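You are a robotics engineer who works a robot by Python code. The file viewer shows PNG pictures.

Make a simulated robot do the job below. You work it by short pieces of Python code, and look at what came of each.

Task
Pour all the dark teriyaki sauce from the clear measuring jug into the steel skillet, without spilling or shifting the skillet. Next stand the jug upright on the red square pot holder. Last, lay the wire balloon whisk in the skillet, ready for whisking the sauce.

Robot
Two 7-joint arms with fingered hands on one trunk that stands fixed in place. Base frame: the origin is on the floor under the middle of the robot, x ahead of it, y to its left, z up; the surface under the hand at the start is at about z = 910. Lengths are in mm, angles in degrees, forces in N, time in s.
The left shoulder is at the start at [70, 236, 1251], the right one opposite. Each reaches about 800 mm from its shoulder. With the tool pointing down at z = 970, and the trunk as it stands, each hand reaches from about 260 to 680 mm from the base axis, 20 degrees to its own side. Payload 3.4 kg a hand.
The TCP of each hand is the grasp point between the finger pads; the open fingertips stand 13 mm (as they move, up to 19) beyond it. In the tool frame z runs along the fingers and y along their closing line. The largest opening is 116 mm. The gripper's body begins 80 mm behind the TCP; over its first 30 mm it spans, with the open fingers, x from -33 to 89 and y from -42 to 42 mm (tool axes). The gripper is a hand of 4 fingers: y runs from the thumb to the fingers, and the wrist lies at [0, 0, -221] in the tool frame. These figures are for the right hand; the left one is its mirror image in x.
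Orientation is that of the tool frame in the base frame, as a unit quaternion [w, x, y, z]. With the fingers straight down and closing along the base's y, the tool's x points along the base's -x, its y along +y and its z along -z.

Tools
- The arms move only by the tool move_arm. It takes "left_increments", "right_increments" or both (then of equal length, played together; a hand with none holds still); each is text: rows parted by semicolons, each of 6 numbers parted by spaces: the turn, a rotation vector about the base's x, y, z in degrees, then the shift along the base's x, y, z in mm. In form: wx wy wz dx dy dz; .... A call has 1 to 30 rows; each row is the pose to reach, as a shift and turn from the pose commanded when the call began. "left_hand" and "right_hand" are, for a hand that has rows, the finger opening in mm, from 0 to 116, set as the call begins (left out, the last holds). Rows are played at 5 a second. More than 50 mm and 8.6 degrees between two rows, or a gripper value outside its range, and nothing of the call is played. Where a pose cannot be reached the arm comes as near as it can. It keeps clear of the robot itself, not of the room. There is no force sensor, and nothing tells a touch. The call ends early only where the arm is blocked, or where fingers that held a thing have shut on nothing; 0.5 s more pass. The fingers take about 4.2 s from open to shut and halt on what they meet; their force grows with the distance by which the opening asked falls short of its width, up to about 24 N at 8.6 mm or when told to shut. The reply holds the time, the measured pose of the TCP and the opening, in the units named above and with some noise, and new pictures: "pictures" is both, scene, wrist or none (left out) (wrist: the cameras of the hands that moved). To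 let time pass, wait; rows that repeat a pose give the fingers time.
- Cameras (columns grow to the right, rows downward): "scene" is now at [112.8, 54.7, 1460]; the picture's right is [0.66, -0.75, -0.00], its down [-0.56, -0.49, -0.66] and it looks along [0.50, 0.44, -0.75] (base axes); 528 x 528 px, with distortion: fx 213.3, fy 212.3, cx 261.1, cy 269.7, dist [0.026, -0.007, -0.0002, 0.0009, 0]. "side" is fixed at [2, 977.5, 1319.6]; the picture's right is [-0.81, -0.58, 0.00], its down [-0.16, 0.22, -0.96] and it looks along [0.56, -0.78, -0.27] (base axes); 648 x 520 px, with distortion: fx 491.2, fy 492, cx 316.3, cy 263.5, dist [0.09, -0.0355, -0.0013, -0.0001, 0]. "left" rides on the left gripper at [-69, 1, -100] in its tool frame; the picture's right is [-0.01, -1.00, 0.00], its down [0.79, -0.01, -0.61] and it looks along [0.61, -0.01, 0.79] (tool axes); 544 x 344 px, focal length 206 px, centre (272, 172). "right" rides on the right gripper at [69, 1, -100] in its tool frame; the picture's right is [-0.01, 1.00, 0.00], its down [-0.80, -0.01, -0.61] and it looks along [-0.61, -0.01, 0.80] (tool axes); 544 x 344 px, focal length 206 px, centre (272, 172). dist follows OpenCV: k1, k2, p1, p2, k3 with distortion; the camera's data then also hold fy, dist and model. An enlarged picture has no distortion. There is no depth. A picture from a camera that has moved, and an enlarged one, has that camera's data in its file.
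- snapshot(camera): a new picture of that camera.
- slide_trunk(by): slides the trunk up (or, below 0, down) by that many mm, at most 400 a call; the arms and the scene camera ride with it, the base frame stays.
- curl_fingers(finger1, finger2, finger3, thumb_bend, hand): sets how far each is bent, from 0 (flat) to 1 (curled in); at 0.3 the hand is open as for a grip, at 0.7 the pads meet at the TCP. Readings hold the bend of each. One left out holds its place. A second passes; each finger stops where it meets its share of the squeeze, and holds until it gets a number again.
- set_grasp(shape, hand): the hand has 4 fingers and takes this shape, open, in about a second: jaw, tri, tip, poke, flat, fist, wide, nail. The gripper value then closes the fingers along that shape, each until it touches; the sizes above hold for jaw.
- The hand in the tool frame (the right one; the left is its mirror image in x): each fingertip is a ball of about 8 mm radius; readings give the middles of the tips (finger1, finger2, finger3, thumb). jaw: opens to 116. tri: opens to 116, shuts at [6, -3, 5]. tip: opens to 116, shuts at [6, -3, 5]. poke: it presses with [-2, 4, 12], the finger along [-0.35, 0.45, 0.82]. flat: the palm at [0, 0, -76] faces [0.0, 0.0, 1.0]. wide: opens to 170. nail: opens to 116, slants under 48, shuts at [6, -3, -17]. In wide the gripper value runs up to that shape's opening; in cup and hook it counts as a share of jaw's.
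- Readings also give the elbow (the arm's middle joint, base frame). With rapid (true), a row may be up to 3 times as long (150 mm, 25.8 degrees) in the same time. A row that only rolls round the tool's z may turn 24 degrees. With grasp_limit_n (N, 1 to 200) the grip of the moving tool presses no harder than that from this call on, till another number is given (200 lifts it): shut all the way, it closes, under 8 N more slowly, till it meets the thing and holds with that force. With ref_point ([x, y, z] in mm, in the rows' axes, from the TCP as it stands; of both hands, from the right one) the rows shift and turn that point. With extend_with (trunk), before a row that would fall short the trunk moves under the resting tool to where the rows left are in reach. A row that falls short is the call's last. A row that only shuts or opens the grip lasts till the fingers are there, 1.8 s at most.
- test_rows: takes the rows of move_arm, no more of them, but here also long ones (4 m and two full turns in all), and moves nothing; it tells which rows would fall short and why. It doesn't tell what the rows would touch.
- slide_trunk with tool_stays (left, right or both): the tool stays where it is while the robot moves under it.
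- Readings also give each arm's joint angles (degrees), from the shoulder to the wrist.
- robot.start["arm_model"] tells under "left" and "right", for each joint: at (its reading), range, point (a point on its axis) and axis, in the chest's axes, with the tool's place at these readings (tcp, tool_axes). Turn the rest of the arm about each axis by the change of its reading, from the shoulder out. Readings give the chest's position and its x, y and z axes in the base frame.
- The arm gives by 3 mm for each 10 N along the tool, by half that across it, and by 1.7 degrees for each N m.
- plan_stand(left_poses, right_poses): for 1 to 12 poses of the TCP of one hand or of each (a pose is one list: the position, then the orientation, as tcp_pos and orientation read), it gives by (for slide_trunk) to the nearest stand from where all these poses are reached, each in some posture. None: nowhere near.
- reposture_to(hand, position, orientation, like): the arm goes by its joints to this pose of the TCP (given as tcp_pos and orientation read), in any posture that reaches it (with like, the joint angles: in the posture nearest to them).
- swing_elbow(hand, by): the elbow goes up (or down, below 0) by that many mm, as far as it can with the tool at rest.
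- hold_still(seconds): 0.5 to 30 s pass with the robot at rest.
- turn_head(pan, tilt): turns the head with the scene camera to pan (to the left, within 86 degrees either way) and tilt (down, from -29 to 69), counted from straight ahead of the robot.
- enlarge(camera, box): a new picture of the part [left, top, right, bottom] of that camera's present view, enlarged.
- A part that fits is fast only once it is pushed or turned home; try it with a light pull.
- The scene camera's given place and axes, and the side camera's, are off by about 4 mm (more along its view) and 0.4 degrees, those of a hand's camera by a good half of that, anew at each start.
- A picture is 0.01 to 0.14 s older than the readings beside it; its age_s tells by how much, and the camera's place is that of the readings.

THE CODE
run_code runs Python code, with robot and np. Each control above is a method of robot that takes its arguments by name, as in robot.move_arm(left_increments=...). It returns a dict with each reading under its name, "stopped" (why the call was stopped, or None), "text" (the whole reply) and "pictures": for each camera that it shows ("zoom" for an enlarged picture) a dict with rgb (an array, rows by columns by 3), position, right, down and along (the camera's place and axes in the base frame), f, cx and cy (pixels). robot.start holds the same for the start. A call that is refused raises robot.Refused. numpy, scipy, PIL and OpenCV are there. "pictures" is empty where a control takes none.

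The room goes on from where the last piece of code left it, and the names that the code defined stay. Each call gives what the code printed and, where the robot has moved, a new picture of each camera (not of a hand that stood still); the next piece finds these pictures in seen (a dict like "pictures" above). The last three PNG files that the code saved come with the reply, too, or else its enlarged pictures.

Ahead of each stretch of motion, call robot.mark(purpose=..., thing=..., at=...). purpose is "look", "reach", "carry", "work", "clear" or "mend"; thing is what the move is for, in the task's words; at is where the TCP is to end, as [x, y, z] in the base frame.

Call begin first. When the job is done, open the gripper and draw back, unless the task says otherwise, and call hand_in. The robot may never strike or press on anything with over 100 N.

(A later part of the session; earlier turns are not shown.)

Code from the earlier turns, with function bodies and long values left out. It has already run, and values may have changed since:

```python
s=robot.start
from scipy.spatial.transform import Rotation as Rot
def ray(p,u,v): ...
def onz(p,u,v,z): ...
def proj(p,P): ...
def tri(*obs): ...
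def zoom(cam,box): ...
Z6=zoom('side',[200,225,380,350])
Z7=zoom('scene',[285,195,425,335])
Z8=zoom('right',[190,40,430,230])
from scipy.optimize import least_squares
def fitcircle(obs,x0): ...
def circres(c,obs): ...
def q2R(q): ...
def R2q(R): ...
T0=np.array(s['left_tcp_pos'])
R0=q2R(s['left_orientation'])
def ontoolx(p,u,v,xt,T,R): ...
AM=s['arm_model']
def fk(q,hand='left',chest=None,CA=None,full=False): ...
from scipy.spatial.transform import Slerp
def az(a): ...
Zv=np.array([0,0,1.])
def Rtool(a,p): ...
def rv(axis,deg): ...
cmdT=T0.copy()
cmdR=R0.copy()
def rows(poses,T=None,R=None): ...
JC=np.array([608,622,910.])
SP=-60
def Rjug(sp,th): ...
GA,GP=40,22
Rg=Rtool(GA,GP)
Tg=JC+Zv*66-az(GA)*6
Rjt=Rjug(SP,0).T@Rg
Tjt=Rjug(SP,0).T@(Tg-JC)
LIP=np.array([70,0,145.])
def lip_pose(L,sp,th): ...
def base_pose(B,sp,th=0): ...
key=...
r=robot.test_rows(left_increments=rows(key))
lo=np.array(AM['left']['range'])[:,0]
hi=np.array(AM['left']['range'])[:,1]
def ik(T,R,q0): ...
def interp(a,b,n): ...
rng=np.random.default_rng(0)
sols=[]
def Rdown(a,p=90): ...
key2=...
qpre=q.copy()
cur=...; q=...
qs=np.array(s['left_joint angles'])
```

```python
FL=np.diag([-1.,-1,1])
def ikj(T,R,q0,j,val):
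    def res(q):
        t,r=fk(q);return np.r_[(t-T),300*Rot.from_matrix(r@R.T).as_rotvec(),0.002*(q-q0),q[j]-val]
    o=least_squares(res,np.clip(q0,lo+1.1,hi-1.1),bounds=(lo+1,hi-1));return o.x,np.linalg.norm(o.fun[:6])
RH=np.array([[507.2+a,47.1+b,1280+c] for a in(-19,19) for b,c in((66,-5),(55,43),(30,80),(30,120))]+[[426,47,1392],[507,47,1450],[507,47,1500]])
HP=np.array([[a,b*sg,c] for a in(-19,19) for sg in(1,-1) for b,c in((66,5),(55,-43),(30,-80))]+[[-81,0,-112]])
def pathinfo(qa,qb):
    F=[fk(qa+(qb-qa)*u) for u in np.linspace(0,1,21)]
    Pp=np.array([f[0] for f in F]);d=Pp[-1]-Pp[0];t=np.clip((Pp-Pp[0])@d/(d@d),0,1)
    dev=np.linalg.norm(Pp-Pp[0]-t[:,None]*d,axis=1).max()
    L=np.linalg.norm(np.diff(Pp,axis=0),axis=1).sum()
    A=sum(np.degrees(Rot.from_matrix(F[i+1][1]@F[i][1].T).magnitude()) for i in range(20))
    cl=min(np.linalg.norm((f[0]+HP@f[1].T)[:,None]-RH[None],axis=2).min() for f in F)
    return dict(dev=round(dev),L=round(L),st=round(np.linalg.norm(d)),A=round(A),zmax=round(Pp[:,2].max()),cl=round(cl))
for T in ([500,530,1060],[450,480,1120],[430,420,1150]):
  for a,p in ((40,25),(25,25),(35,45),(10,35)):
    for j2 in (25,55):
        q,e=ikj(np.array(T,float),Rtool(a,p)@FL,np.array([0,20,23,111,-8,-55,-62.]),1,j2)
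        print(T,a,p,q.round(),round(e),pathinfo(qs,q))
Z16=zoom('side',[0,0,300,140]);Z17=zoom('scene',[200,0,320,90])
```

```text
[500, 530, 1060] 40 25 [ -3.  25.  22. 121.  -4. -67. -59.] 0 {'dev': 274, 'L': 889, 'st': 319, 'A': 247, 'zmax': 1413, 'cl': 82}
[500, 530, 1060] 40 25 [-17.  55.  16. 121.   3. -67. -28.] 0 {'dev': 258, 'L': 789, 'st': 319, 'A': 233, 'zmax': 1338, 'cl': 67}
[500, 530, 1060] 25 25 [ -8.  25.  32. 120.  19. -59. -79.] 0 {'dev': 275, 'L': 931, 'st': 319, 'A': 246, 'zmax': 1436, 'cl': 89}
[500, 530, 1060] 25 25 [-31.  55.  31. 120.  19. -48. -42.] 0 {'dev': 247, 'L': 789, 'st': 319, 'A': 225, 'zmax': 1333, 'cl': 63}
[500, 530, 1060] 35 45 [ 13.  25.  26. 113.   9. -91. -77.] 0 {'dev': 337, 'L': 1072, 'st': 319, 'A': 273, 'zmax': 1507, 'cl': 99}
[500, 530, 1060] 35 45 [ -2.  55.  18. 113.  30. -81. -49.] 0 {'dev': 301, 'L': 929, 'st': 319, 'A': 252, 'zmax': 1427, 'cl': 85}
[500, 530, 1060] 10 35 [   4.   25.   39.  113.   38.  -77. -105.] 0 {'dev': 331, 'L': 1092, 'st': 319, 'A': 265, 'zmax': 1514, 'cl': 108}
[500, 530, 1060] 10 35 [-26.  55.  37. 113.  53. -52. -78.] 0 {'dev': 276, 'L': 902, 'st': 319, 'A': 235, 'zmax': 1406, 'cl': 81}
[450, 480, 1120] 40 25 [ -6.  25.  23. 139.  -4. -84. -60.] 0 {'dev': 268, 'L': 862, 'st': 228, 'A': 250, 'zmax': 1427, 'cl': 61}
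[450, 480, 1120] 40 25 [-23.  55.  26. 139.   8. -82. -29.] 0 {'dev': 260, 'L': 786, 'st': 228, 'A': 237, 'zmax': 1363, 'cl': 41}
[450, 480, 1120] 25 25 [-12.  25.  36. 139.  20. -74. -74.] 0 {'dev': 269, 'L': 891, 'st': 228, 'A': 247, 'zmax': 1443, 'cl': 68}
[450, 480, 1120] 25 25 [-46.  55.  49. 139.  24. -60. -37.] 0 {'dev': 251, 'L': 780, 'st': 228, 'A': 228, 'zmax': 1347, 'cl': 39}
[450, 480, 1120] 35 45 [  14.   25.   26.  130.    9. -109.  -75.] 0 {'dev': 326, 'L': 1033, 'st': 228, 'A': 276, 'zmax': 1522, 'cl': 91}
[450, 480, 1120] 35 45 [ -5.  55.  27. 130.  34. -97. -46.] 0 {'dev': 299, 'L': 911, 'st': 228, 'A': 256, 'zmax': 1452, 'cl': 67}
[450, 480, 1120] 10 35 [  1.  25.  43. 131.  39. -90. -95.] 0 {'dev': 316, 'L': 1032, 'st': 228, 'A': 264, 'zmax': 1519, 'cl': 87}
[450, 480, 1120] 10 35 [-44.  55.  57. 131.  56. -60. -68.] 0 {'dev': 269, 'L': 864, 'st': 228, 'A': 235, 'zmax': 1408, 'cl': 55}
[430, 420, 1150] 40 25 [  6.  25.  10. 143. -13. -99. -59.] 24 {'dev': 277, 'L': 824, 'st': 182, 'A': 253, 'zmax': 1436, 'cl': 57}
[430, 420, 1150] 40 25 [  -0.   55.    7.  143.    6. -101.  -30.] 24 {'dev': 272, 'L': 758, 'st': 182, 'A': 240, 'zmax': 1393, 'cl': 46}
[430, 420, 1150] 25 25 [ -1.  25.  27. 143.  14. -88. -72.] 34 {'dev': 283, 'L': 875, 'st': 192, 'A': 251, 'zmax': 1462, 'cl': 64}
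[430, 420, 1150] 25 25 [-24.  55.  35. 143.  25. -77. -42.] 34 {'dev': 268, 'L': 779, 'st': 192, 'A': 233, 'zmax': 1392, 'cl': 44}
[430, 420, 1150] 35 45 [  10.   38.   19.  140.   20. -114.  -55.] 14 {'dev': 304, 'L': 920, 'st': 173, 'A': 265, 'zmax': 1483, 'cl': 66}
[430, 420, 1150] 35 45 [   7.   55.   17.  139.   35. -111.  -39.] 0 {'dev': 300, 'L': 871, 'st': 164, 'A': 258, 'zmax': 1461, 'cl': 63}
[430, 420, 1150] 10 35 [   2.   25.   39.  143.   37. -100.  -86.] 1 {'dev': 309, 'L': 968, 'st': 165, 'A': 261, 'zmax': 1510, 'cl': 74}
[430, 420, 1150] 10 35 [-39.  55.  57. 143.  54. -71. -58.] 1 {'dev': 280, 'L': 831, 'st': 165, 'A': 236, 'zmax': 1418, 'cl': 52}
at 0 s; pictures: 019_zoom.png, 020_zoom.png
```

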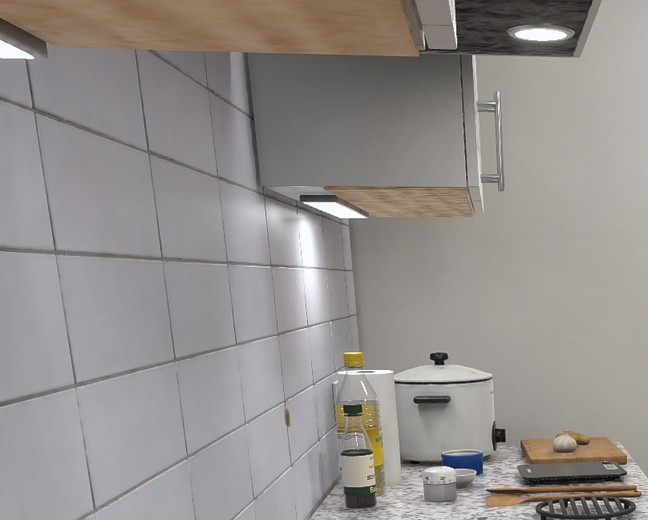

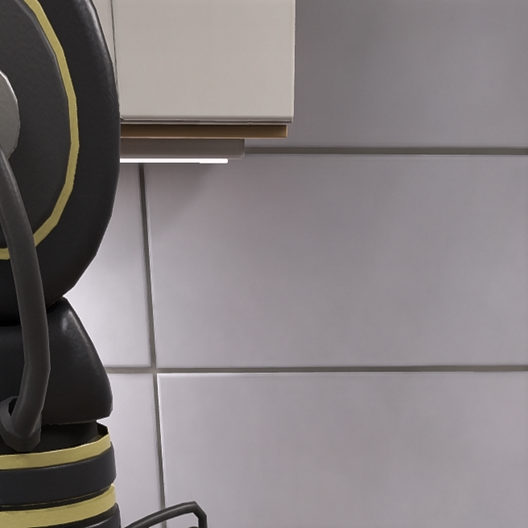

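```python
U=np.array([.703,.711,0]);V=np.array([-.711,.703,0])
X,e=tri((Z16,457,49),(Z17,294,122));print('cabinet corner',X,e,X@U,X@V)
print('hood',[ (z,onz(Z16,579,57,z)@U,onz(Z16,579,57,z)@V) for z in (1560,1600,1650)])
for fl in (np.eye(3),FL):
  for a,p in ((30,22),(40,22),(30,35),(40,35),(40,45),(50,30)):
    R=Rtool(a,p)@fl;T=JC+Zv*70-az(a)*6
    ps=[(T-110*R[:,2]+Zv*15,R),(T,R)]
    if fl is FL:
        for sg in (1,-1):
            mid=(np.array([430,450,1150.]),Rtool(a/2,55)@rv(Zv,90*sg))
            print('down',a,p,sg,robot.test_rows(left_increments=rows([mid]+ps))['text'].split('\n')[0])
    else: print('up',a,p,robot.test_rows(left_increments=rows(ps))['text'].split('\n')[0])
print(r.keys())
```

```text
cabinet corner [ 566.43  439.42 1460.38] [0.6, 0.6] 710.6253607866322 -93.82273906248064
hood [(1560, np.float64(585.5855029490103), np.float64(-674.0785980992981)), (1600, np.float64(567.1457363847857), np.float64(-900.3413432073344)), (1650, np.float64(544.0960281795051), np.float64(-1183.1697745923793))]
up 30 22 left hand would fall short: row 1, 2 (row 1: joint 5 at its end (1 is at the shoulder); short by 16.0 mm and 3.0 degrees; another posture of the arm reaches the last pose; with extend_with the robot looks for a place from which the rows are in reach)
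up 40 22 left hand would fall short: row 1, 2 (row 1: joint 5 at its end (1 is at the shoulder); short by 33.0 mm and 7.0 degrees; another posture of the arm reaches the last pose; with extend_with the robot looks for a place from which the rows are in reach)
up 30 35 every row is in reach
up 40 35 every row is in reach
up 40 45 every row is in reach
up 50 30 every row is in reach
down 30 22 1 left hand would fall short: row 2, 3 (row 2: joint 5 at its end (1 is at the shoulder); short by 35.0 mm and 17.0 degrees; another posture of the arm reaches the last pose; with extend_with the robot looks for a place from which the rows are in reach)
down 30 22 -1 left hand would fall short: row 2, 3 (row 2: joint 5 at its end (1 is at the shoulder); short by 19.0 mm and 26.0 degrees; another posture of the arm reaches the last pose; with extend_with the robot looks for a place from which the rows are in reach)
down 40 22 1 left hand would fall short: row 2, 3 (row 2: joint 5 at its end (1 is at the shoulder); short by 15.0 mm and 7.0 degrees; another posture of the arm reaches the last pose; with extend_with the robot looks for a place from which the rows are in reach)
down 40 22 -1 left hand would fall short: row 2, 3 (row 2: joint 2, 5 at its end (1 is at the shoulder); short by 6.0 mm and 6.0 degrees; another posture of the arm reaches the last pose; with extend_with the robot looks for a place from which the rows are in reach)
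down 30 35 1 every row is in reach
down 30 35 -1 every row is in reach
down 40 35 1 every row is in reach
down 40 35 -1 every row is in reach
down 40 45 1 every row is in reach
down 40 45 -1 every row is in reach
down 50 30 1 every row is in reach
down 50 30 -1 every row is in reach
dict_keys(['stopped', 'text', 'left hand would fall short', 'left fingertips at the last pose, as now bent (base frame)', 'pictures'])
at 0 s; pictures: scene, side
```

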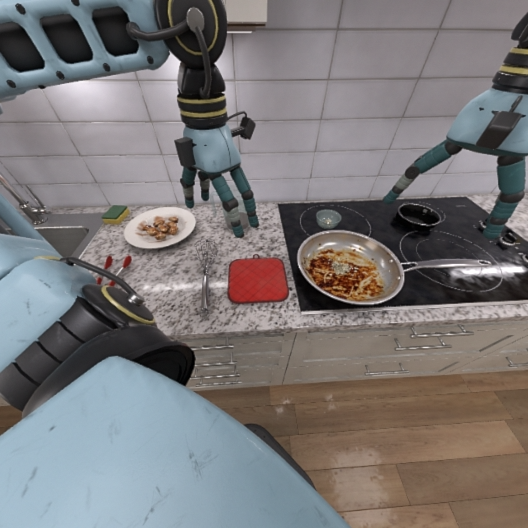

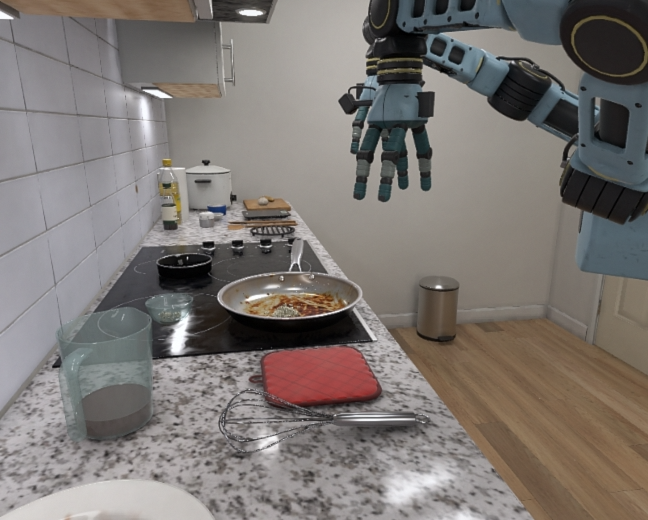

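```python
import time
t0=time.time()
Rp=Rtool(38,25)@FL;Tp=np.array([508,544,1050.])
tg={j2:ikj(Tp,Rp,np.array([0,20,23,111,-8,-55,-62.]),1,j2)[0] for j2 in (25,45)}
print(tg)
out=[]
for T in ([400,440,1170],[440,500,1120],[480,520,1130]):
  for a,p in ((0,50),(-20,30),(0,25),(30,50),(-20,55)):
    for roll in (0,-60,60):
        k=(np.array(T,float),Rtool(a,p)@rv(Zv,roll));q=qs.copy()
        for pp in interp((T0,R0),k,4): q,e=ik(*pp,q)
        if e>2: continue
        A0=np.degrees(Rot.from_matrix(k[1]@R0.T).magnitude());L0=np.linalg.norm(k[0]-T0)
        for j2 in tg:
            inf=pathinfo(q,tg[j2]);out.append((L0+inf['L']+1.5*(A0+inf['A']),T,a,p,roll,j2,q.round(),round(L0),round(A0),inf))
out.sort(key=lambda x:x[0])
for o in out[:16]:print(o)
print(time.time()-t0)
```

```text
{25: array([ -3.04,  25.  ,  24.08, 116.83,  -0.86, -62.57, -62.52]), 45: array([-12.44,  45.  ,  18.31, 116.83,   3.05, -62.19, -40.44])}
(np.float64(1093.6080559414654), [480, 520, 1130], 0, 25, -60, 45, array([ 46., 119., -66., 116., -54.,   2., -55.]), 263, 86, {'dev': 206, 'L': 476, 'st': 88, 'A': 150, 'zmax': 1211, 'cl': 251})
(np.float64(1096.4340691487553), [480, 520, 1130], -20, 30, -60, 45, array([ 59., 111., -71.,  99., -28.,  34., -94.]), 263, 71, {'dev': 221, 'L': 491, 'st': 88, 'A': 157, 'zmax': 1203, 'cl': 262})
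(np.float64(1110.5566459555523), [440, 500, 1120], 0, 25, -60, 45, array([ 53., 126., -76., 126., -54.,  -1., -57.]), 232, 86, {'dev': 233, 'L': 523, 'st': 107, 'A': 151, 'zmax': 1216, 'cl': 227})
(np.float64(1124.6296315292943), [400, 440, 1170], -20, 30, -60, 45, array([ 71., 132., -74., 127., -38.,  32., -79.]), 145, 71, {'dev': 255, 'L': 629, 'st': 192, 'A': 163, 'zmax': 1278, 'cl': 171})
(np.float64(1126.3826591628422), [440, 500, 1120], -20, 30, -60, 45, array([ 68., 119., -81., 109., -30.,  32., -94.]), 232, 71, {'dev': 253, 'L': 551, 'st': 107, 'A': 158, 'zmax': 1217, 'cl': 232})
(np.float64(1134.3709981386858), [480, 520, 1130], -20, 55, -60, 45, array([ 28., 106., -31.,  92., -58.,  57., -62.]), 263, 53, {'dev': 215, 'L': 525, 'st': 88, 'A': 178, 'zmax': 1228, 'cl': 258})
(np.float64(1168.319588152773), [440, 500, 1120], -20, 55, -60, 45, array([ 38., 116., -46., 104., -53.,  50., -63.]), 232, 53, {'dev': 253, 'L': 589, 'st': 107, 'A': 179, 'zmax': 1234, 'cl': 216})
(np.float64(1189.066560519225), [400, 440, 1170], -20, 55, -60, 45, array([ 47., 126., -45., 120., -53.,  52., -53.]), 145, 53, {'dev': 263, 'L': 688, 'st': 192, 'A': 185, 'zmax': 1294, 'cl': 146})
(np.float64(1190.4785747820183), [480, 520, 1130], 0, 50, -60, 45, array([ 28., 116., -38., 106., -69.,  38., -31.]), 263, 71, {'dev': 229, 'L': 564, 'st': 88, 'A': 171, 'zmax': 1239, 'cl': 236})
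(np.float64(1205.3314016120282), [480, 520, 1130], -20, 30, 0, 45, array([  70.,  110.,  -78.,   99.,  -36.,   36., -149.]), 263, 63, {'dev': 240, 'L': 534, 'st': 88, 'A': 209, 'zmax': 1225, 'cl': 220})
(np.float64(1209.9271647961054), [440, 500, 1120], 0, 50, -60, 45, array([ 34., 125., -48., 117., -67.,  31., -30.]), 232, 71, {'dev': 257, 'L': 615, 'st': 107, 'A': 171, 'zmax': 1244, 'cl': 204})
(np.float64(1214.6422307710234), [480, 520, 1130], -20, 55, 0, 45, array([  36.,  103.,  -36.,   92.,  -63.,   59., -120.]), 263, 40, {'dev': 230, 'L': 558, 'st': 88, 'A': 222, 'zmax': 1241, 'cl': 213})
(np.float64(1220.4351363753049), [480, 520, 1130], 0, 25, 0, 45, array([ 54., 118., -71., 116., -80.,   6., -91.]), 263, 65, {'dev': 235, 'L': 552, 'st': 88, 'A': 205, 'zmax': 1245, 'cl': 200})
(np.float64(1233.1080559414654), [480, 520, 1130], 0, 25, -60, 25, array([ 46., 119., -66., 116., -54.,   2., -55.]), 263, 86, {'dev': 254, 'L': 605, 'st': 88, 'A': 157, 'zmax': 1266, 'cl': 216})
(np.float64(1235.0269639925673), [400, 440, 1170], -20, 30, 0, 45, array([  82.,  130.,  -80.,  127.,  -50.,   37., -129.]), 145, 63, {'dev': 273, 'L': 678, 'st': 192, 'A': 212, 'zmax': 1306, 'cl': 134})
(np.float64(1240.2799916261151), [440, 500, 1120], -20, 30, 0, 45, array([  80.,  118.,  -88.,  110.,  -41.,   35., -147.]), 232, 63, {'dev': 273, 'L': 599, 'st': 107, 'A': 210, 'zmax': 1245, 'cl': 187})
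6.331344366073608
at 0 s; pictures: none, as the robot has not moved
```

```python
for j4 in (100,105,110,115,120):
    w=fk([0,90,0,j4,0,0,0],full=True)[2][5];print(j4,'wrist y',w[1].round(),'radial',np.hypot(w[0]-70,w[2]-1251).round())
def ease(u,a=0.2):
    u=np.asarray(u,float);v=1/(1-a)
    return np.where(u<a,v*u*u/(2*a),np.where(u>1-a,1-v*(1-u)**2/(2*a),v*(u-a/2)))
def steps(ps,T=None,R=None):
    pp=[(cmdT if T is None else T,cmdR if R is None else R)]+ps
    return round(max(np.linalg.norm(b[0]-a[0]) for a,b in zip(pp,pp[1:])),1),round(max(np.degrees(Rot.from_matrix(b[1]@a[1].T).magnitude()) for a,b in zip(pp,pp[1:])),2)
def bez(c,u):
    c=[np.array(x,float) for x in c]
    while len(c)>1:c=[a+(b-a)*u for a,b in zip(c,c[1:])]
    return c[0]
Tp=np.array([522,555,1040.]);GA,GP=38,24
w=Tp-221*Rtool(GA,GP)[:,2];print('wrist',w,np.hypot(w[0]-70,w[2]-1251))
def path1(am,pm,n=27):
    ps=[]
    for u in ease(np.linspace(0,1,n+1)[1:],0.1):
        a,p=bez([(0,90),(am,pm),(GA,GP)],u)
        ps.append((bez([T0,[430,455,1150],Tp],u),Rtool(a,p)@rv(Zv,-180*u-(a-GA*u)*0.8)))
    return ps
Rg=Rtool(GA,GP)@FL;Tg=JC+Zv*70-az(GA)*6
for am in (10,-10,-25,-40,-60):
  for pm in (55,35,15):
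    ps=path1(am,pm);q=qs.copy();m=[]
    for p in ps: q,e=ik(*p,q);m.append(q)
    m=np.array(m)
    print(am,pm,steps(ps),q.round(),np.abs(np.diff(m,axis=0)).max().round(),robot.test_rows(left_increments=rows(ps+[(Tg,Rg)]))['text'].split('\n')[0][:150])
```

```text
100 wrist y 485.0 radial 333.0
105 wrist y 459.0 radial 329.0
110 wrist y 433.0 radial 324.0
115 wrist y 408.0 radial 316.0
120 wrist y 383.0 radial 306.0
wrist [ 362.91  430.7  1129.89] 316.9569069163793
10 55 (np.float64(14.8), np.float64(9.52)) [ 133.   99. -146.  112. -163.   54.  171.] 64.0 left hand would fall short: row 24, 25, 26, 27, 28 (row 24: joint 5, 7 at its end (1 is at the shoulder); short by 4.0 mm and 3.0 degrees; another pos
10 35 (np.float64(14.8), np.float64(9.15)) [ 133.   99. -146.  112. -163.   54.  171.] 62.0 left hand would fall short: row 22, 23, 24, 25, 26, 27, 28 (row 22: joint 5, 7 at its end (1 is at the shoulder); short by 1.0 mm and 7.0 degrees; ano
10 15 (np.float64(14.8), np.float64(9.62)) [ 133.   99. -146.  112. -163.   54.  171.] 45.0 left hand would fall short: row 22, 23, 24, 25, 26, 27, 28 (row 22: joint 3, 7 at its end (1 is at the shoulder); short by 2.0 mm and 40.0 degrees; an
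-10 55 (np.float64(14.8), np.float64(11.44)) [ 133.   99. -146.  112. -163.   54.  171.] 39.0 left hand would fall short: row 23, 24, 25, 26, 27, 28 (row 23: joint 3, 7 at its end (1 is at the shoulder); short by 2.0 mm and 44.0 degrees; anothe
-10 35 (np.float64(14.8), np.float64(11.07)) [ 133.   99. -146.  112. -163.   54.  171.] 51.0 left hand would fall short: row 23, 24, 25, 26, 27, 28 (row 23: joint 7 at its end (1 is at the shoulder); short by 2.0 mm and 43.0 degrees; another p
-10 15 (np.float64(14.8), np.float64(10.86)) [ 133.   99. -146.  112. -163.   54.  171.] 41.0 left hand would fall short: row 23, 24, 25, 26, 27, 28 (row 23: joint 3, 5, 7 at its end (1 is at the shoulder); short by 2.0 mm and 37.0 degrees; ano
-25 55 (np.float64(14.8), np.float64(12.92)) [ 133.   99. -146.  112. -163.   54.  171.] 30.0 left hand would fall short: row 24, 25, 26, 27, 28 (row 24: joint 7 at its end (1 is at the shoulder); short by 1.0 mm and 35.0 degrees; another postu
-25 35 (np.float64(14.8), np.float64(12.55)) [ 133.   99. -146.  112. -163.   54.  171.] 40.0 left hand would fall short: row 24, 25, 26, 27, 28 (row 24: joint 7 at its end (1 is at the shoulder); short by 1.0 mm and 30.0 degrees; another postu
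-25 15 (np.float64(14.8), np.float64(12.31)) [  6.  93. -30. 112.   7. -55.  12.] 13.0 left hand would fall short: row 24, 25, 26, 27, 28 (row 24: joint 5, 7 at its end (1 is at the shoulder); short by 1.0 mm and 28.0 degrees; another po
-40 55 (np.float64(14.8), np.float64(14.42)) [-32. 127. -13. 112.   8. -51.  52.] 14.0 left hand would fall short: row 24, 25, 26, 27, 28 (row 24: joint 7 at its end (1 is at the shoulder); short by 2.0 mm and 39.0 degrees; another postu
-40 35 (np.float64(14.8), np.float64(14.04)) [-13.  96. -13. 112.   7. -54.  17.] 10.0 left hand would fall short: row 24, 25, 26, 27, 28 (row 24: joint 7 at its end (1 is at the shoulder); short by 2.0 mm and 35.0 degrees; another postu
-40 15 (np.float64(14.8), np.float64(13.77)) [ 30.  92. -53. 112.   7. -55.  11.] 10.0 left hand would fall short: row 24, 25, 26, 27, 28 (row 24: joint 5, 7 at its end (1 is at the shoulder); short by 1.0 mm and 31.0 degrees; another po
-60 55 (np.float64(14.8), np.float64(16.45)) [-24. 108.  -9. 112.   8. -53.  30.] 12.0 left hand would fall short: row 24, 25, 26, 27, 28 (row 24: joint 7 at its end (1 is at the shoulder); short by 2.0 mm and 42.0 degrees; another postu
-60 35 (np.float64(14.8), np.float64(16.05)) [ 18.  92. -41. 112.   7. -55.  11.] 10.0 left hand would fall short: row 24, 25, 26, 27, 28 (row 24: joint 7 at its end (1 is at the shoulder); short by 2.0 mm and 39.0 degrees; another postu
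-60 15 (np.float64(14.8), np.float64(15.74)) [ 56.  91. -79. 112.   7. -55.  10.] 10.0 left hand would fall short: row 24, 25, 26, 27, 28 (row 24: joint 5 at its end (1 is at the shoulder); short by 1.0 mm and 26.0 degrees; another postu
at 0 s; pictures: scene, side
```

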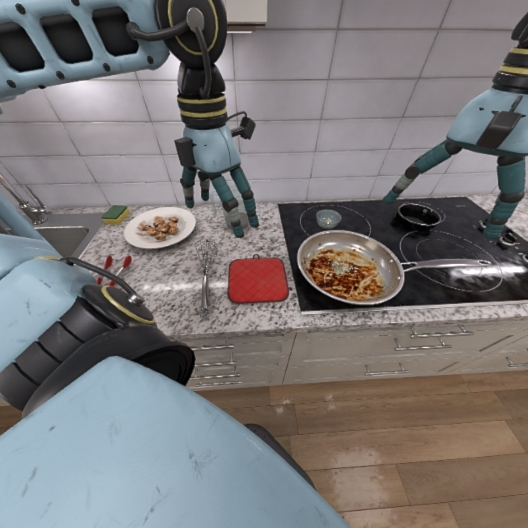

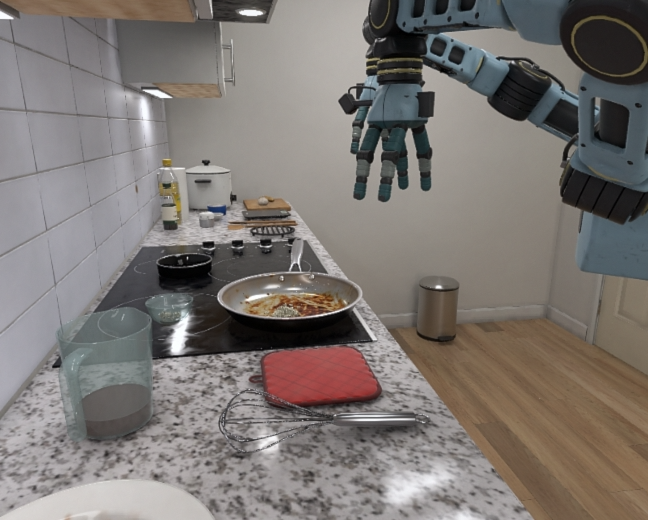

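```python
def setgrasp(a,p,fl,h=70,back=6):
    global Rg,Tg,Rjt,Tjt
    Rg=Rtool(a,p)@fl;Tg=JC+Zv*h-az(a)*back
    Rjt=Rjug(SP,0).T@Rg;Tjt=Rjug(SP,0).T@(Tg-JC)
def tst(ps,dz=0,right=None):
    kw={}
    if right: kw['right_increments']='; '.join([right]*len(ps))
    return robot.test_rows(left_increments=rows([(t+Zv*dz,r) for t,r in ps]),**kw)['text'].split('\n')[0][:135].replace('left hand would fall short: ','').replace('(1 is at the shoulder)','')
t0=time.time()
for dz in (0,120):
  for a,p in ((30,33),(38,35)):
    for sp in (-60,-80,-100,-125,-150,-175):
        setgrasp(a,p,np.eye(3))
        C=np.array([654,162,0.])
        ps=[(Tg-110*Rg[:,2]+Zv*15,Rg),(Tg,Rg),base_pose(JC+[0,-30,90],SP),lip_pose(C-az(sp)*60+Zv*1140,sp,0),lip_pose(C-az(sp)*20+Zv*1040,sp,60),lip_pose(C-az(sp)*20+Zv*1020,sp,90),lip_pose(C-az(sp)*20+Zv*1020,sp,110)]
        print(dz,a,p,sp,tst(ps,dz))
print(time.time()-t0)
```

```text
0 30 33 -60 every row is in reach
0 30 33 -80 every row is in reach
0 30 33 -100 row 6, 7 (row 6: joint 3, 5 at its end ; short by 12.0 mm and 12.0 degrees; another p
0 30 33 -125 row 6, 7 (row 6: joint 5 at its end ; short by 35.0 mm and 30.0 degrees; another post
0 30 33 -150 row 4, 5, 6, 7 (row 4: the arm is stretched; short by 52.0 mm and 13.0 degrees; another posture of the arm 
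0 30 33 -175 row 4, 5, 6, 7 (row 4: the arm is stretched; short by 141.0 mm and 37.0 degrees; another posture of the arm
0 38 35 -60 row 7 (row 7: joint 3, 6 at its end ; short by 4.0 mm and 3.0 degrees; another postur
0 38 35 -80 every row is in reach
0 38 35 -100 row 6, 7 (row 6: joint 3, 5 at its end ; short by 16.0 mm and 16.0 degrees; another p
0 38 35 -125 row 5, 6, 7 (row 5: joint 5 at its end ; short by 3.0 mm and 17.0 degrees; another po
0 38 35 -150 row 4, 5, 6 (row 4: the arm is stretched; short by 23.0 mm and 5.0 degrees; another posture of the arm reac
0 38 35 -175 row 4, 5, 6, 7 (row 4: the arm is stretched; short by 112.0 mm and 30.0 degrees; another posture of the arm
120 30 33 -60 row 5, 6, 7 (row 5: the arm would meet the other arm; short by 6.0 mm and 39.0 degrees; another posture of 
120 30 33 -80 row 6 (row 6: the arm would meet the other arm; short by 32.0 mm and 28.0 degrees; another posture of the a
120 30 33 -100 row 7 (row 7: joint 3, 5 at its end ; short by 5.0 mm and 4.0 degrees; another postur
120 30 33 -125 row 6, 7 (row 6: joint 5 at its end ; short by 24.0 mm and 21.0 degrees; another post
120 30 33 -150 row 4, 5, 6 (row 4: the arm is stretched; short by 52.0 mm and 13.0 degrees; another posture of the arm rea
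120 30 33 -175 row 4, 5, 6, 7 (row 4: the arm is stretched; short by 144.0 mm and 38.0 degrees; another posture of the arm
120 38 35 -60 row 5, 6, 7 (row 5: the arm would meet the other arm; short by 8.0 mm and 51.0 degrees; another posture of 
120 38 35 -80 row 5, 6, 7 (row 5: the arm would meet the other arm; short by 4.0 mm and 24.0 degrees; another posture of 
120 38 35 -100 row 7 (row 7: joint 3, 5 at its end ; short by 28.0 mm and 17.0 degrees; another post
120 38 35 -125 row 5, 6, 7 (row 5: joint 1, 5 at its end ; short by 2.0 mm and 4.0 degrees; another 
120 38 35 -150 row 4 (row 4: the arm is stretched; short by 23.0 mm and 5.0 degrees; another posture of the arm reaches th
120 38 35 -175 row 4, 5, 6, 7 (row 4: the arm is stretched; short by 116.0 mm and 32.0 degrees; another posture of the arm
20.133187294006348
at 0 s; pictures: scene, side
```

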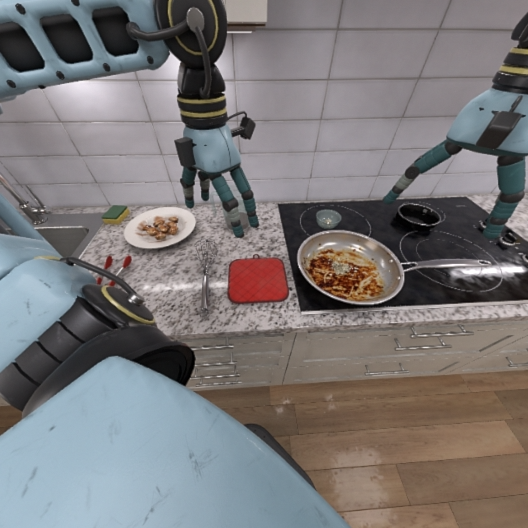

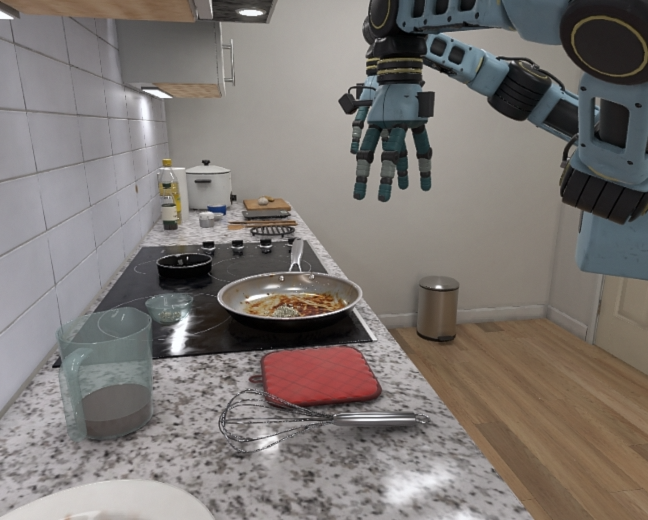

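```python
C=np.array([654,162,0.]);PH=np.array([437,354,920.])
def seq(sp,spd,zl=1005,tmax=112):
    ps=[(Tg-110*Rg[:,2],Rg),(Tg,Rg),base_pose(JC+[0,-30,80],SP),lip_pose(C-az(sp)*150+Zv*1140,sp,10),lip_pose(C-az(sp)*25+Zv*1030,sp,60),lip_pose(C-az(sp)*20+Zv*zl,sp,90),lip_pose(C-az(sp)*15+Zv*zl,sp,tmax)]
    if spd is None: return ps
    d=base_pose(PH,spd)
    ps+=[lip_pose(C-az(sp)*25+Zv*1040,sp,60),base_pose([520,320,1000],(sp+spd)/2),base_pose(PH+Zv*40,spd),d,(d[0]-80*d[1][:,2],d[1])]
    return ps
t0=time.time()
for a,p in ((32,28),(36,30),(40,32),(36,35)):
    setgrasp(a,p,np.eye(3))
    for sp in (-65,-72,-80,-88):
        print(a,p,sp,tst(seq(sp,None)))
setgrasp(36,32,np.eye(3))
for spd in (-10,-30,-50,-70,-90,-110,-130): print(spd,tst(seq(-74,spd)))
print(time.time()-t0)
```

```text
32 28 -65 row 1, 2 (row 1: joint 5 at its end ; short by 9.0 mm and 2.0 degrees; another postur
32 28 -72 row 1, 2 (row 1: joint 5 at its end ; short by 9.0 mm and 2.0 degrees; another postur
32 28 -80 row 1, 2 (row 1: joint 5 at its end ; short by 9.0 mm and 2.0 degrees; another postur
32 28 -88 row 1, 2, 5, 7 (row 1: joint 5 at its end ; short by 9.0 mm and 2.0 degrees; another 
36 30 -65 every row is in reach
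36 30 -72 every row is in reach
36 30 -80 every row is in reach
36 30 -88 row 7 (row 7: joint 3, 5 at its end ; short by 19.0 mm and 12.0 degrees; another post
40 32 -65 every row is in reach
40 32 -72 every row is in reach
40 32 -80 every row is in reach
40 32 -88 row 7 (row 7: joint 3, 5 at its end ; short by 27.0 mm and 16.0 degrees; another post
36 35 -65 every row is in reach
36 35 -72 every row is in reach
36 35 -80 every row is in reach
36 35 -88 every row is in reach
-10 every row is in reach
-30 every row is in reach
-50 row 12 (row 12: joint 4, 6 at its end ; short by 21.0 mm and 0.0 degrees; the last po
-70 row 10, 11, 12 (row 10: joint 3, 4, 5 at its end ; short by 38.0 mm and 1.0 degrees; 
-90 row 10, 11, 12 (row 10: joint 3, 4, 5 at its end ; short by 51.0 mm and 4.0 degrees; 
-110 every row is in reach
-130 every row is in reach
11.310659646987915
at 0 s; pictures: scene, side
```

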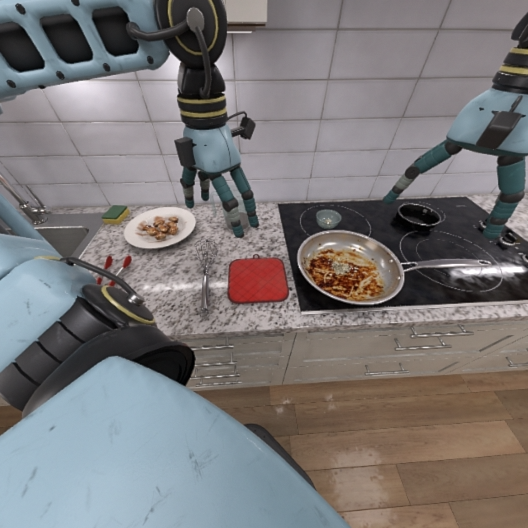

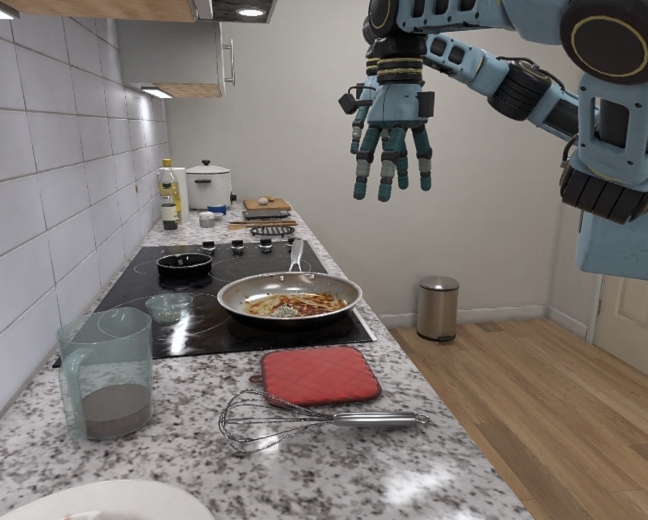

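```python
setgrasp(38,32,np.eye(3))
S=seq(-72,-30)
t0=time.time()
for i in (0,1,2,3,4,6,8,10,11):
    k=S[i];sols=[]
    for n in range(24):
        q0=rng.uniform(lo,hi);q0[5]=abs(q0[5]);q0[4]=-abs(q0[4]);q,e=ik(*k,q0)
        if e<1 and q[5]>0 and q[4]<0: sols.append(q)
    sols.sort(key=lambda q:-fk(q,full=True)[2][3][1])
    print(i,k[0],'wrist',k[0]-221*k[1][:,2])
    for q in ([sols[0],sols[len(sols)//2],sols[-1]] if sols else []): print('    ',q.round(),fk(q,full=True)[2][3].round())
print(time.time()-t0)
```

```text
0 [ 529.76  560.87 1038.29] wrist [ 382.07  445.49 1155.4 ]
     [ 108.   90. -125.  108. -157.   53.   -3.] [  97.  510. 1243.]
     [  42.   90.  -59.  108. -157.   53.   -3.] [  97.  510. 1243.]
     [  -8.   63.    9.  108. -163.   62.  -31.] [  80.  482. 1128.]
1 [603.27 618.31 980.  ] wrist [ 455.58  502.92 1097.11]
     [  72.   72.  -95.   75. -156.   37.   -4.] [ 175.  488. 1215.]
     [ 107.   64. -146.   75. -155.   32.   18.] [ 204.  476. 1268.]
     [ -65.  124.   16.   75. -157.   28.   34.] [ 226.  459. 1294.]
2 [ 603.27  588.31 1060.  ] wrist [ 455.58  472.92 1177.11]
     [  66.   77.  -74.   87. -150.   50.  -18.] [ 155.  496. 1222.]
     [ -53.  112.   28.   87. -144.   41.    3.] [ 177.  485. 1301.]
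     [ -44.  128.    4.   87. -143.   32.   23.] [ 208.  451. 1354.]
3 [ 576.92  379.99 1078.15] wrist [ 414.63  278.87 1188.95]
     [  76.   69.  -86.  117. -159.   78.  -12.] [ 190.  482. 1224.]
     [ 107.   66. -121.  117. -153.   74.   -1.] [ 200.  477. 1277.]
     [ -39.  145.   11.  117. -142.   55.   31.] [ 235.  388. 1411.]
4 [ 609.87  278.6  1052.4 ] wrist [ 468.73  112.39 1088.37]
     [  88.   28. -116.   90. -163.  106.  -29.] [ 323.  341. 1228.]
     [  88.   28. -116.   90. -163.  106.  -29.] [ 323.  341. 1228.]
     [ 100.   20. -134.   90. -146.  101.  -17.] [ 334.  310. 1278.]
6 [ 630.23  215.92 1097.22] wrist [ 484.26   64.59 1029.17]
     [  91.    5. -138.   72. -163.  113.  -64.] [ 344.  240. 1235.]
     [  91.    5. -138.   72. -163.  113.  -64.] [ 344.  240. 1235.]
     [  92.    4. -140.   72. -160.  112.  -62.] [ 345.  235. 1240.]
8 [ 515.91  315.61 1070.  ] wrist [ 388.09  178.54 1187.11]
     [  70.   55.  -81.  122. -159.  109.   13.] [ 240.  445. 1195.]
     [ -65.  133.   50.  122. -136.   95.   36.] [ 261.  422. 1320.]
     [ -50.  146.   32.  122. -126.   83.   46.] [ 266.  377. 1384.]
10 [434.75 348.44 990.  ] wrist [ 364.54  174.67 1107.11]
     [  89.   51. -117.  121. -141.  114.   52.] [ 262.  432. 1234.]
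     [  89.   51. -117.  121. -141.  114.   52.] [ 262.  432. 1234.]
     [ 114.   34. -146.  121. -121.   97.   67.] [ 295.  376. 1325.]
11 [ 409.34  285.53 1032.39] wrist [ 339.13  111.76 1149.51]
     [ 107.   34. -127.  126. -116.  114.   68.] [ 303.  372. 1304.]
     [ 107.   34. -127.  126. -116.  114.   68.] [ 303.  372. 1304.]
     [ 126.   16. -146.  126. -100.   92.   75.] [ 300.  294. 1391.]
10.829957723617554
at 0 s; pictures: none, as the robot has not moved
```

```python
t0=time.time()
for a,p in ((38,28),(38,30),(42,28)):
    setgrasp(a,p,np.eye(3),h=64,back=9)
    for sp in (-68,-76):
      for zl in (1005,1025):
        ps=seq(sp,None,zl,105)
        for th in (110,115,120,125,130): ps.append(lip_pose(C-az(sp)*20+Zv*zl,sp,th))
        print(a,p,sp,zl,tst(ps))
setgrasp(38,30,np.eye(3),h=64,back=9)
WS=[(np.array([289,436,1000.]),Rtool(48,83)),(np.array([289,436,928.]),Rtool(48,83)),(np.array([310,420,1110.]),Rtool(40,83)),(np.array([510,260,1110.]),Rtool(-15,88)),(np.array([539,195,975.]),Rtool(-15,93))]
for spd in (-30,-40,-50,-100,-110,-120): print(spd,tst(seq(-72,spd)+WS))
print(time.time()-t0)
```

```text
38 28 -68 1005 row 1, 2, 5, 6, 7, 8, 9, 10, 11, 12 (row 1: joint 5 at its end ; short by 9.0 mm and 
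38 28 -68 1025 row 1, 2, 5, 6, 7, 8, 9, 10, 11, 12 (row 1: joint 5 at its end ; short by 9.0 mm and 
38 28 -76 1005 row 1, 2, 5, 6, 7, 8, 9, 10, 11, 12 (row 1: joint 5 at its end ; short by 9.0 mm and 
38 28 -76 1025 row 1, 2, 5, 6, 7, 8, 9, 10, 11, 12 (row 1: joint 5 at its end ; short by 9.0 mm and 
38 30 -68 1005 every row is in reach
38 30 -68 1025 every row is in reach
38 30 -76 1005 row 12 (row 12: joint 3, 5 at its end ; short by 7.0 mm and 6.0 degrees; another post
38 30 -76 1025 row 12 (row 12: joint 3, 5 at its end ; short by 3.0 mm and 3.0 degrees; another post
42 28 -68 1005 row 5, 6, 7, 8, 9, 10, 11, 12 (row 5: joint 1, 2 at its end ; short by 59.0 mm and 29
42 28 -68 1025 row 5, 6, 7, 8, 9, 10, 11, 12 (row 5: joint 1, 2 at its end ; short by 59.0 mm and 29
42 28 -76 1005 row 5, 6, 7, 8, 9, 10, 11, 12 (row 5: joint 1, 2 at its end ; short by 49.0 mm and 25
42 28 -76 1025 row 5, 6, 7, 8, 9, 10, 11, 12 (row 5: joint 1, 2 at its end ; short by 49.0 mm and 25
-30 row 13, 14 (row 13: joint 4 at its end ; short by 118.0 mm and 34.0 degrees; another 
-40 row 13, 14, 15, 16 (row 13: joint 4 at its end ; short by 147.0 mm and 45.0 degrees; 
-50 row 13, 14, 15, 16 (row 13: joint 4, 6 at its end ; short by 173.0 mm and 55.0 degree
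-100 row 10, 11, 12, 13, 14, 15 (row 10: joint 3, 5 at its end ; short by 97.0 mm and 14.0
-110 row 12, 13, 14, 15, 16 (row 12: joint 4 at its end ; short by 5.0 mm and 0.0 degrees;
-120 row 13 (row 13: joint 4 at its end ; short by 67.0 mm and 61.0 degrees; another postu
18.312844276428223
at 0 s; pictures: scene, side
```

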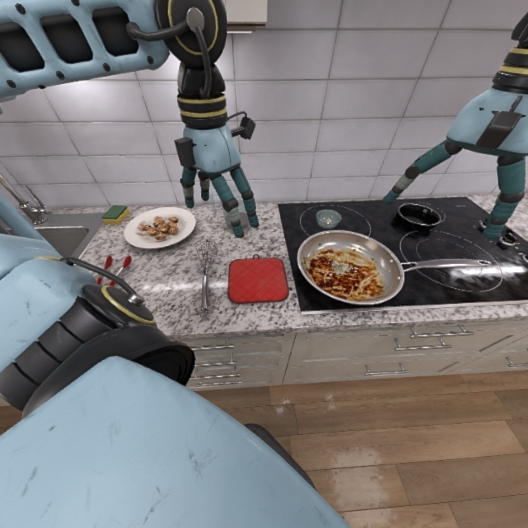

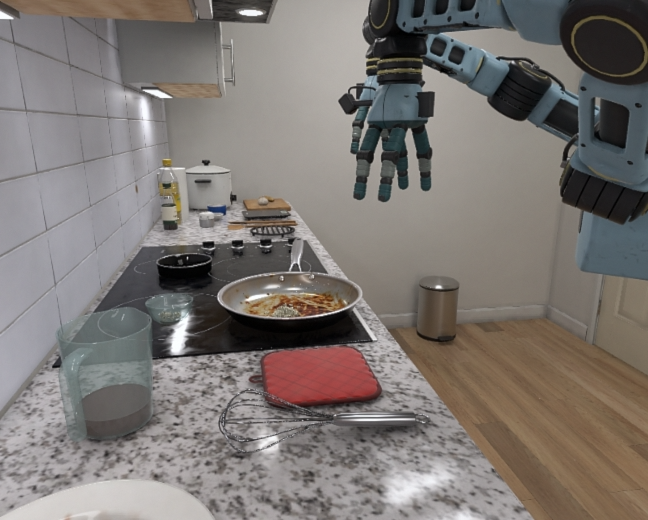

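```python
GA,GP=38,30
setgrasp(GA,GP,np.eye(3),h=64,back=9)
def path1(Tp,pp,mid,n=13):
    return [(bez([T0,mid,Tp],u),Rtool(GA*u,90+(pp-90)*u)) for u in ease(np.linspace(0,1,n+1)[1:],0.2)]
for d,pp in ((105,30),(105,34),(105,38),(90,34),(125,36)):
    Tp=Tg-d*Rg[:,2]
    for off in ([0,0,0],[0,0,25],[-15,15,0],[15,-15,0]):
        ps=path1(Tp,pp,(T0+Tp)/2+off)
        print(d,pp,off,steps(ps),tst(ps+seq(-70,None,1005,120)[1:]))
```

```text
105 30 [0, 0, 0] (np.float64(35.5), np.float64(6.83)) every row is in reach
105 30 [0, 0, 25] (np.float64(37.2), np.float64(6.83)) every row is in reach
105 30 [-15, 15, 0] (np.float64(35.7), np.float64(6.83)) every row is in reach
105 30 [15, -15, 0] (np.float64(35.7), np.float64(6.83)) every row is in reach
105 34 [0, 0, 0] (np.float64(35.5), np.float64(6.51)) every row is in reach
105 34 [0, 0, 25] (np.float64(37.2), np.float64(6.51)) every row is in reach
105 34 [-15, 15, 0] (np.float64(35.7), np.float64(6.51)) every row is in reach
105 34 [15, -15, 0] (np.float64(35.7), np.float64(6.51)) every row is in reach
105 38 [0, 0, 0] (np.float64(35.5), np.float64(6.19)) every row is in reach
105 38 [0, 0, 25] (np.float64(37.2), np.float64(6.19)) every row is in reach
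105 38 [-15, 15, 0] (np.float64(35.7), np.float64(6.19)) every row is in reach
105 38 [15, -15, 0] (np.float64(35.7), np.float64(6.19)) every row is in reach
90 34 [0, 0, 0] (np.float64(37.0), np.float64(6.51)) every row is in reach
90 34 [0, 0, 25] (np.float64(38.6), np.float64(6.51)) every row is in reach
90 34 [-15, 15, 0] (np.float64(37.1), np.float64(6.51)) every row is in reach
90 34 [15, -15, 0] (np.float64(37.1), np.float64(6.51)) every row is in reach
125 36 [0, 0, 0] (np.float64(33.6), np.float64(6.35)) every row is in reach
125 36 [0, 0, 25] (np.float64(35.3), np.float64(6.35)) every row is in reach
125 36 [-15, 15, 0] (np.float64(33.8), np.float64(6.35)) every row is in reach
125 36 [15, -15, 0] (np.float64(33.8), np.float64(6.35)) every row is in reach
at 0 s; pictures: scene, side
```

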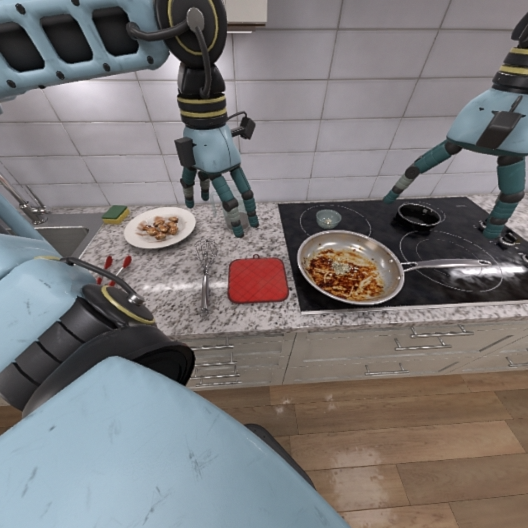

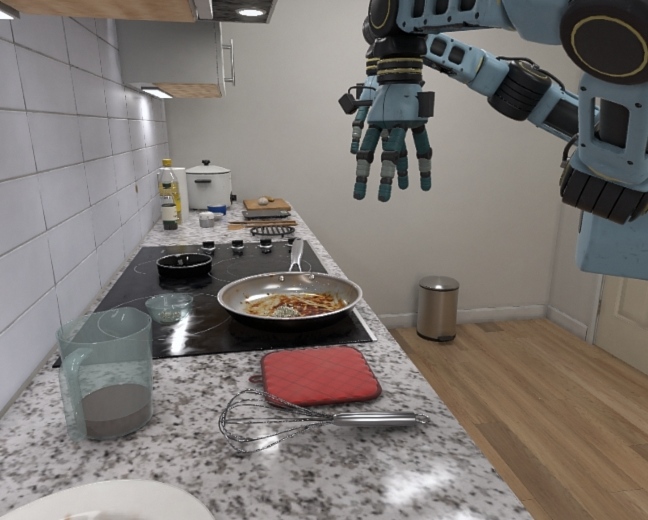

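```python
def show(r):
    print('t',r['t'],'stopped',r['stopped'])
    for k in ('left_tcp_pos','left_orientation','left_width','left_bend','left_fingertips','left_joint angles','left_elbow','chest position'): print(k,r.get(k))
    print('err',np.array(r['left_tcp_pos'])-cmdT,np.degrees(Rot.from_matrix(q2R(r['left_orientation'])@cmdR.T).as_rotvec()))
def go(ps,**kw):
    global cmdT,cmdR,last
    last=robot.move_arm(left_increments=rows(ps),**kw)
    cmdT,cmdR=np.array(ps[-1][0],float),ps[-1][1].copy()
    show(last)
    if last['stopped']: print(last['text'])
    return last
Tp=Tg-105*Rg[:,2]
ps=path1(Tp,34,(T0+Tp)/2+[0,0,10],14)
robot.mark(purpose='reach',thing='clear measuring jug',at=[float(v) for v in Tg])
r=robot.set_grasp(shape='wide',hand='left');print(r['left_fingertips'],r['left_width'])
r=go(ps,left_hand=132)
```

```text
[[-19.5, 91.7, -12.6], [19.1, 91.3, -12.0], [18.6, -91.8, -11.9], [-19.2, -94.3, -12.9]] 167.8
t 4.9 stopped None
left_tcp_pos [527.5, 559.7, 1027.4]
left_orientation [0.442, -0.289, 0.835, 0.155]
left_width 131.3
left_bend [0.22, 0.22, 0.22, 0.31]
left_fingertips [[-19.1, 73.5, 0.1], [18.9, 74.2, -0.4], [19.2, -72.7, 0.3], [-18.7, -74.4, 0.2]]
left_joint angles [19.4, 90.0, -36.8, 107.8, -155.1, 53.6, -4.2]
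left_elbow [94.4, 508.6, 1243.8]
chest position [3.2, 2.9, 1251.4]
err [-1.75 -0.78  0.9 ] [0.06 0.23 0.28]
at 5 s; pictures: scene, left, side
```

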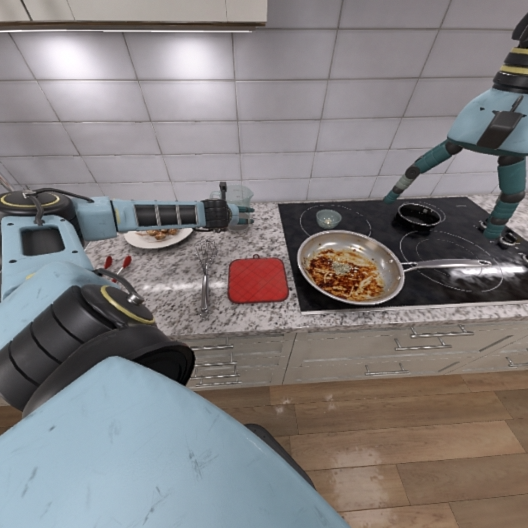

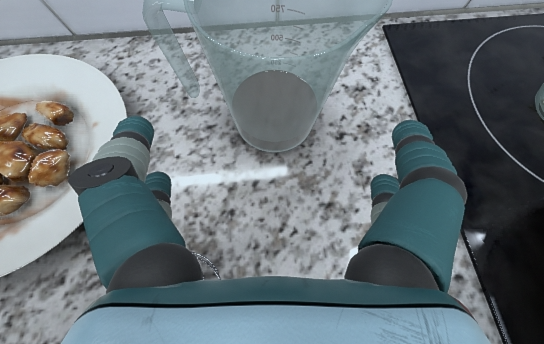

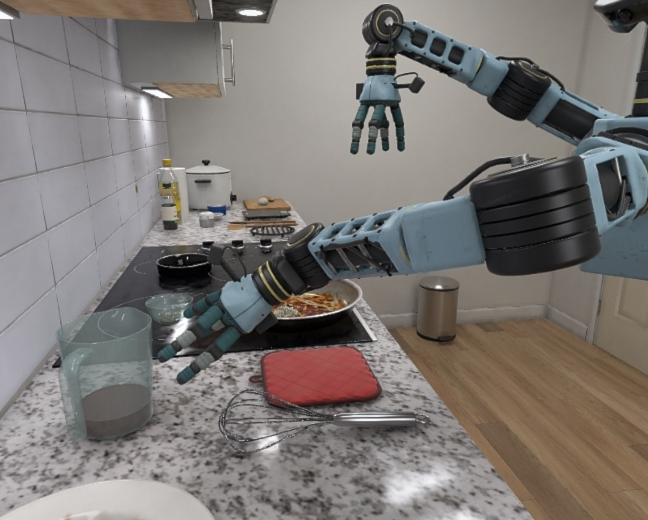

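```python
L1=seen['left'];T1=np.array(last['left_tcp_pos']);R1=q2R(last['left_orientation'])
Z18=zoom('left',[130,0,410,170])
Z19=zoom('left',[210,60,340,160])
Z20=zoom('side',[140,230,330,395])
print(tst(seq(-70,None,1005,120)[1:]))
```

```text
every row is in reach
at 5 s; pictures: scene, side, 148_zoom.png, 149_zoom.png, 150_zoom.png
```

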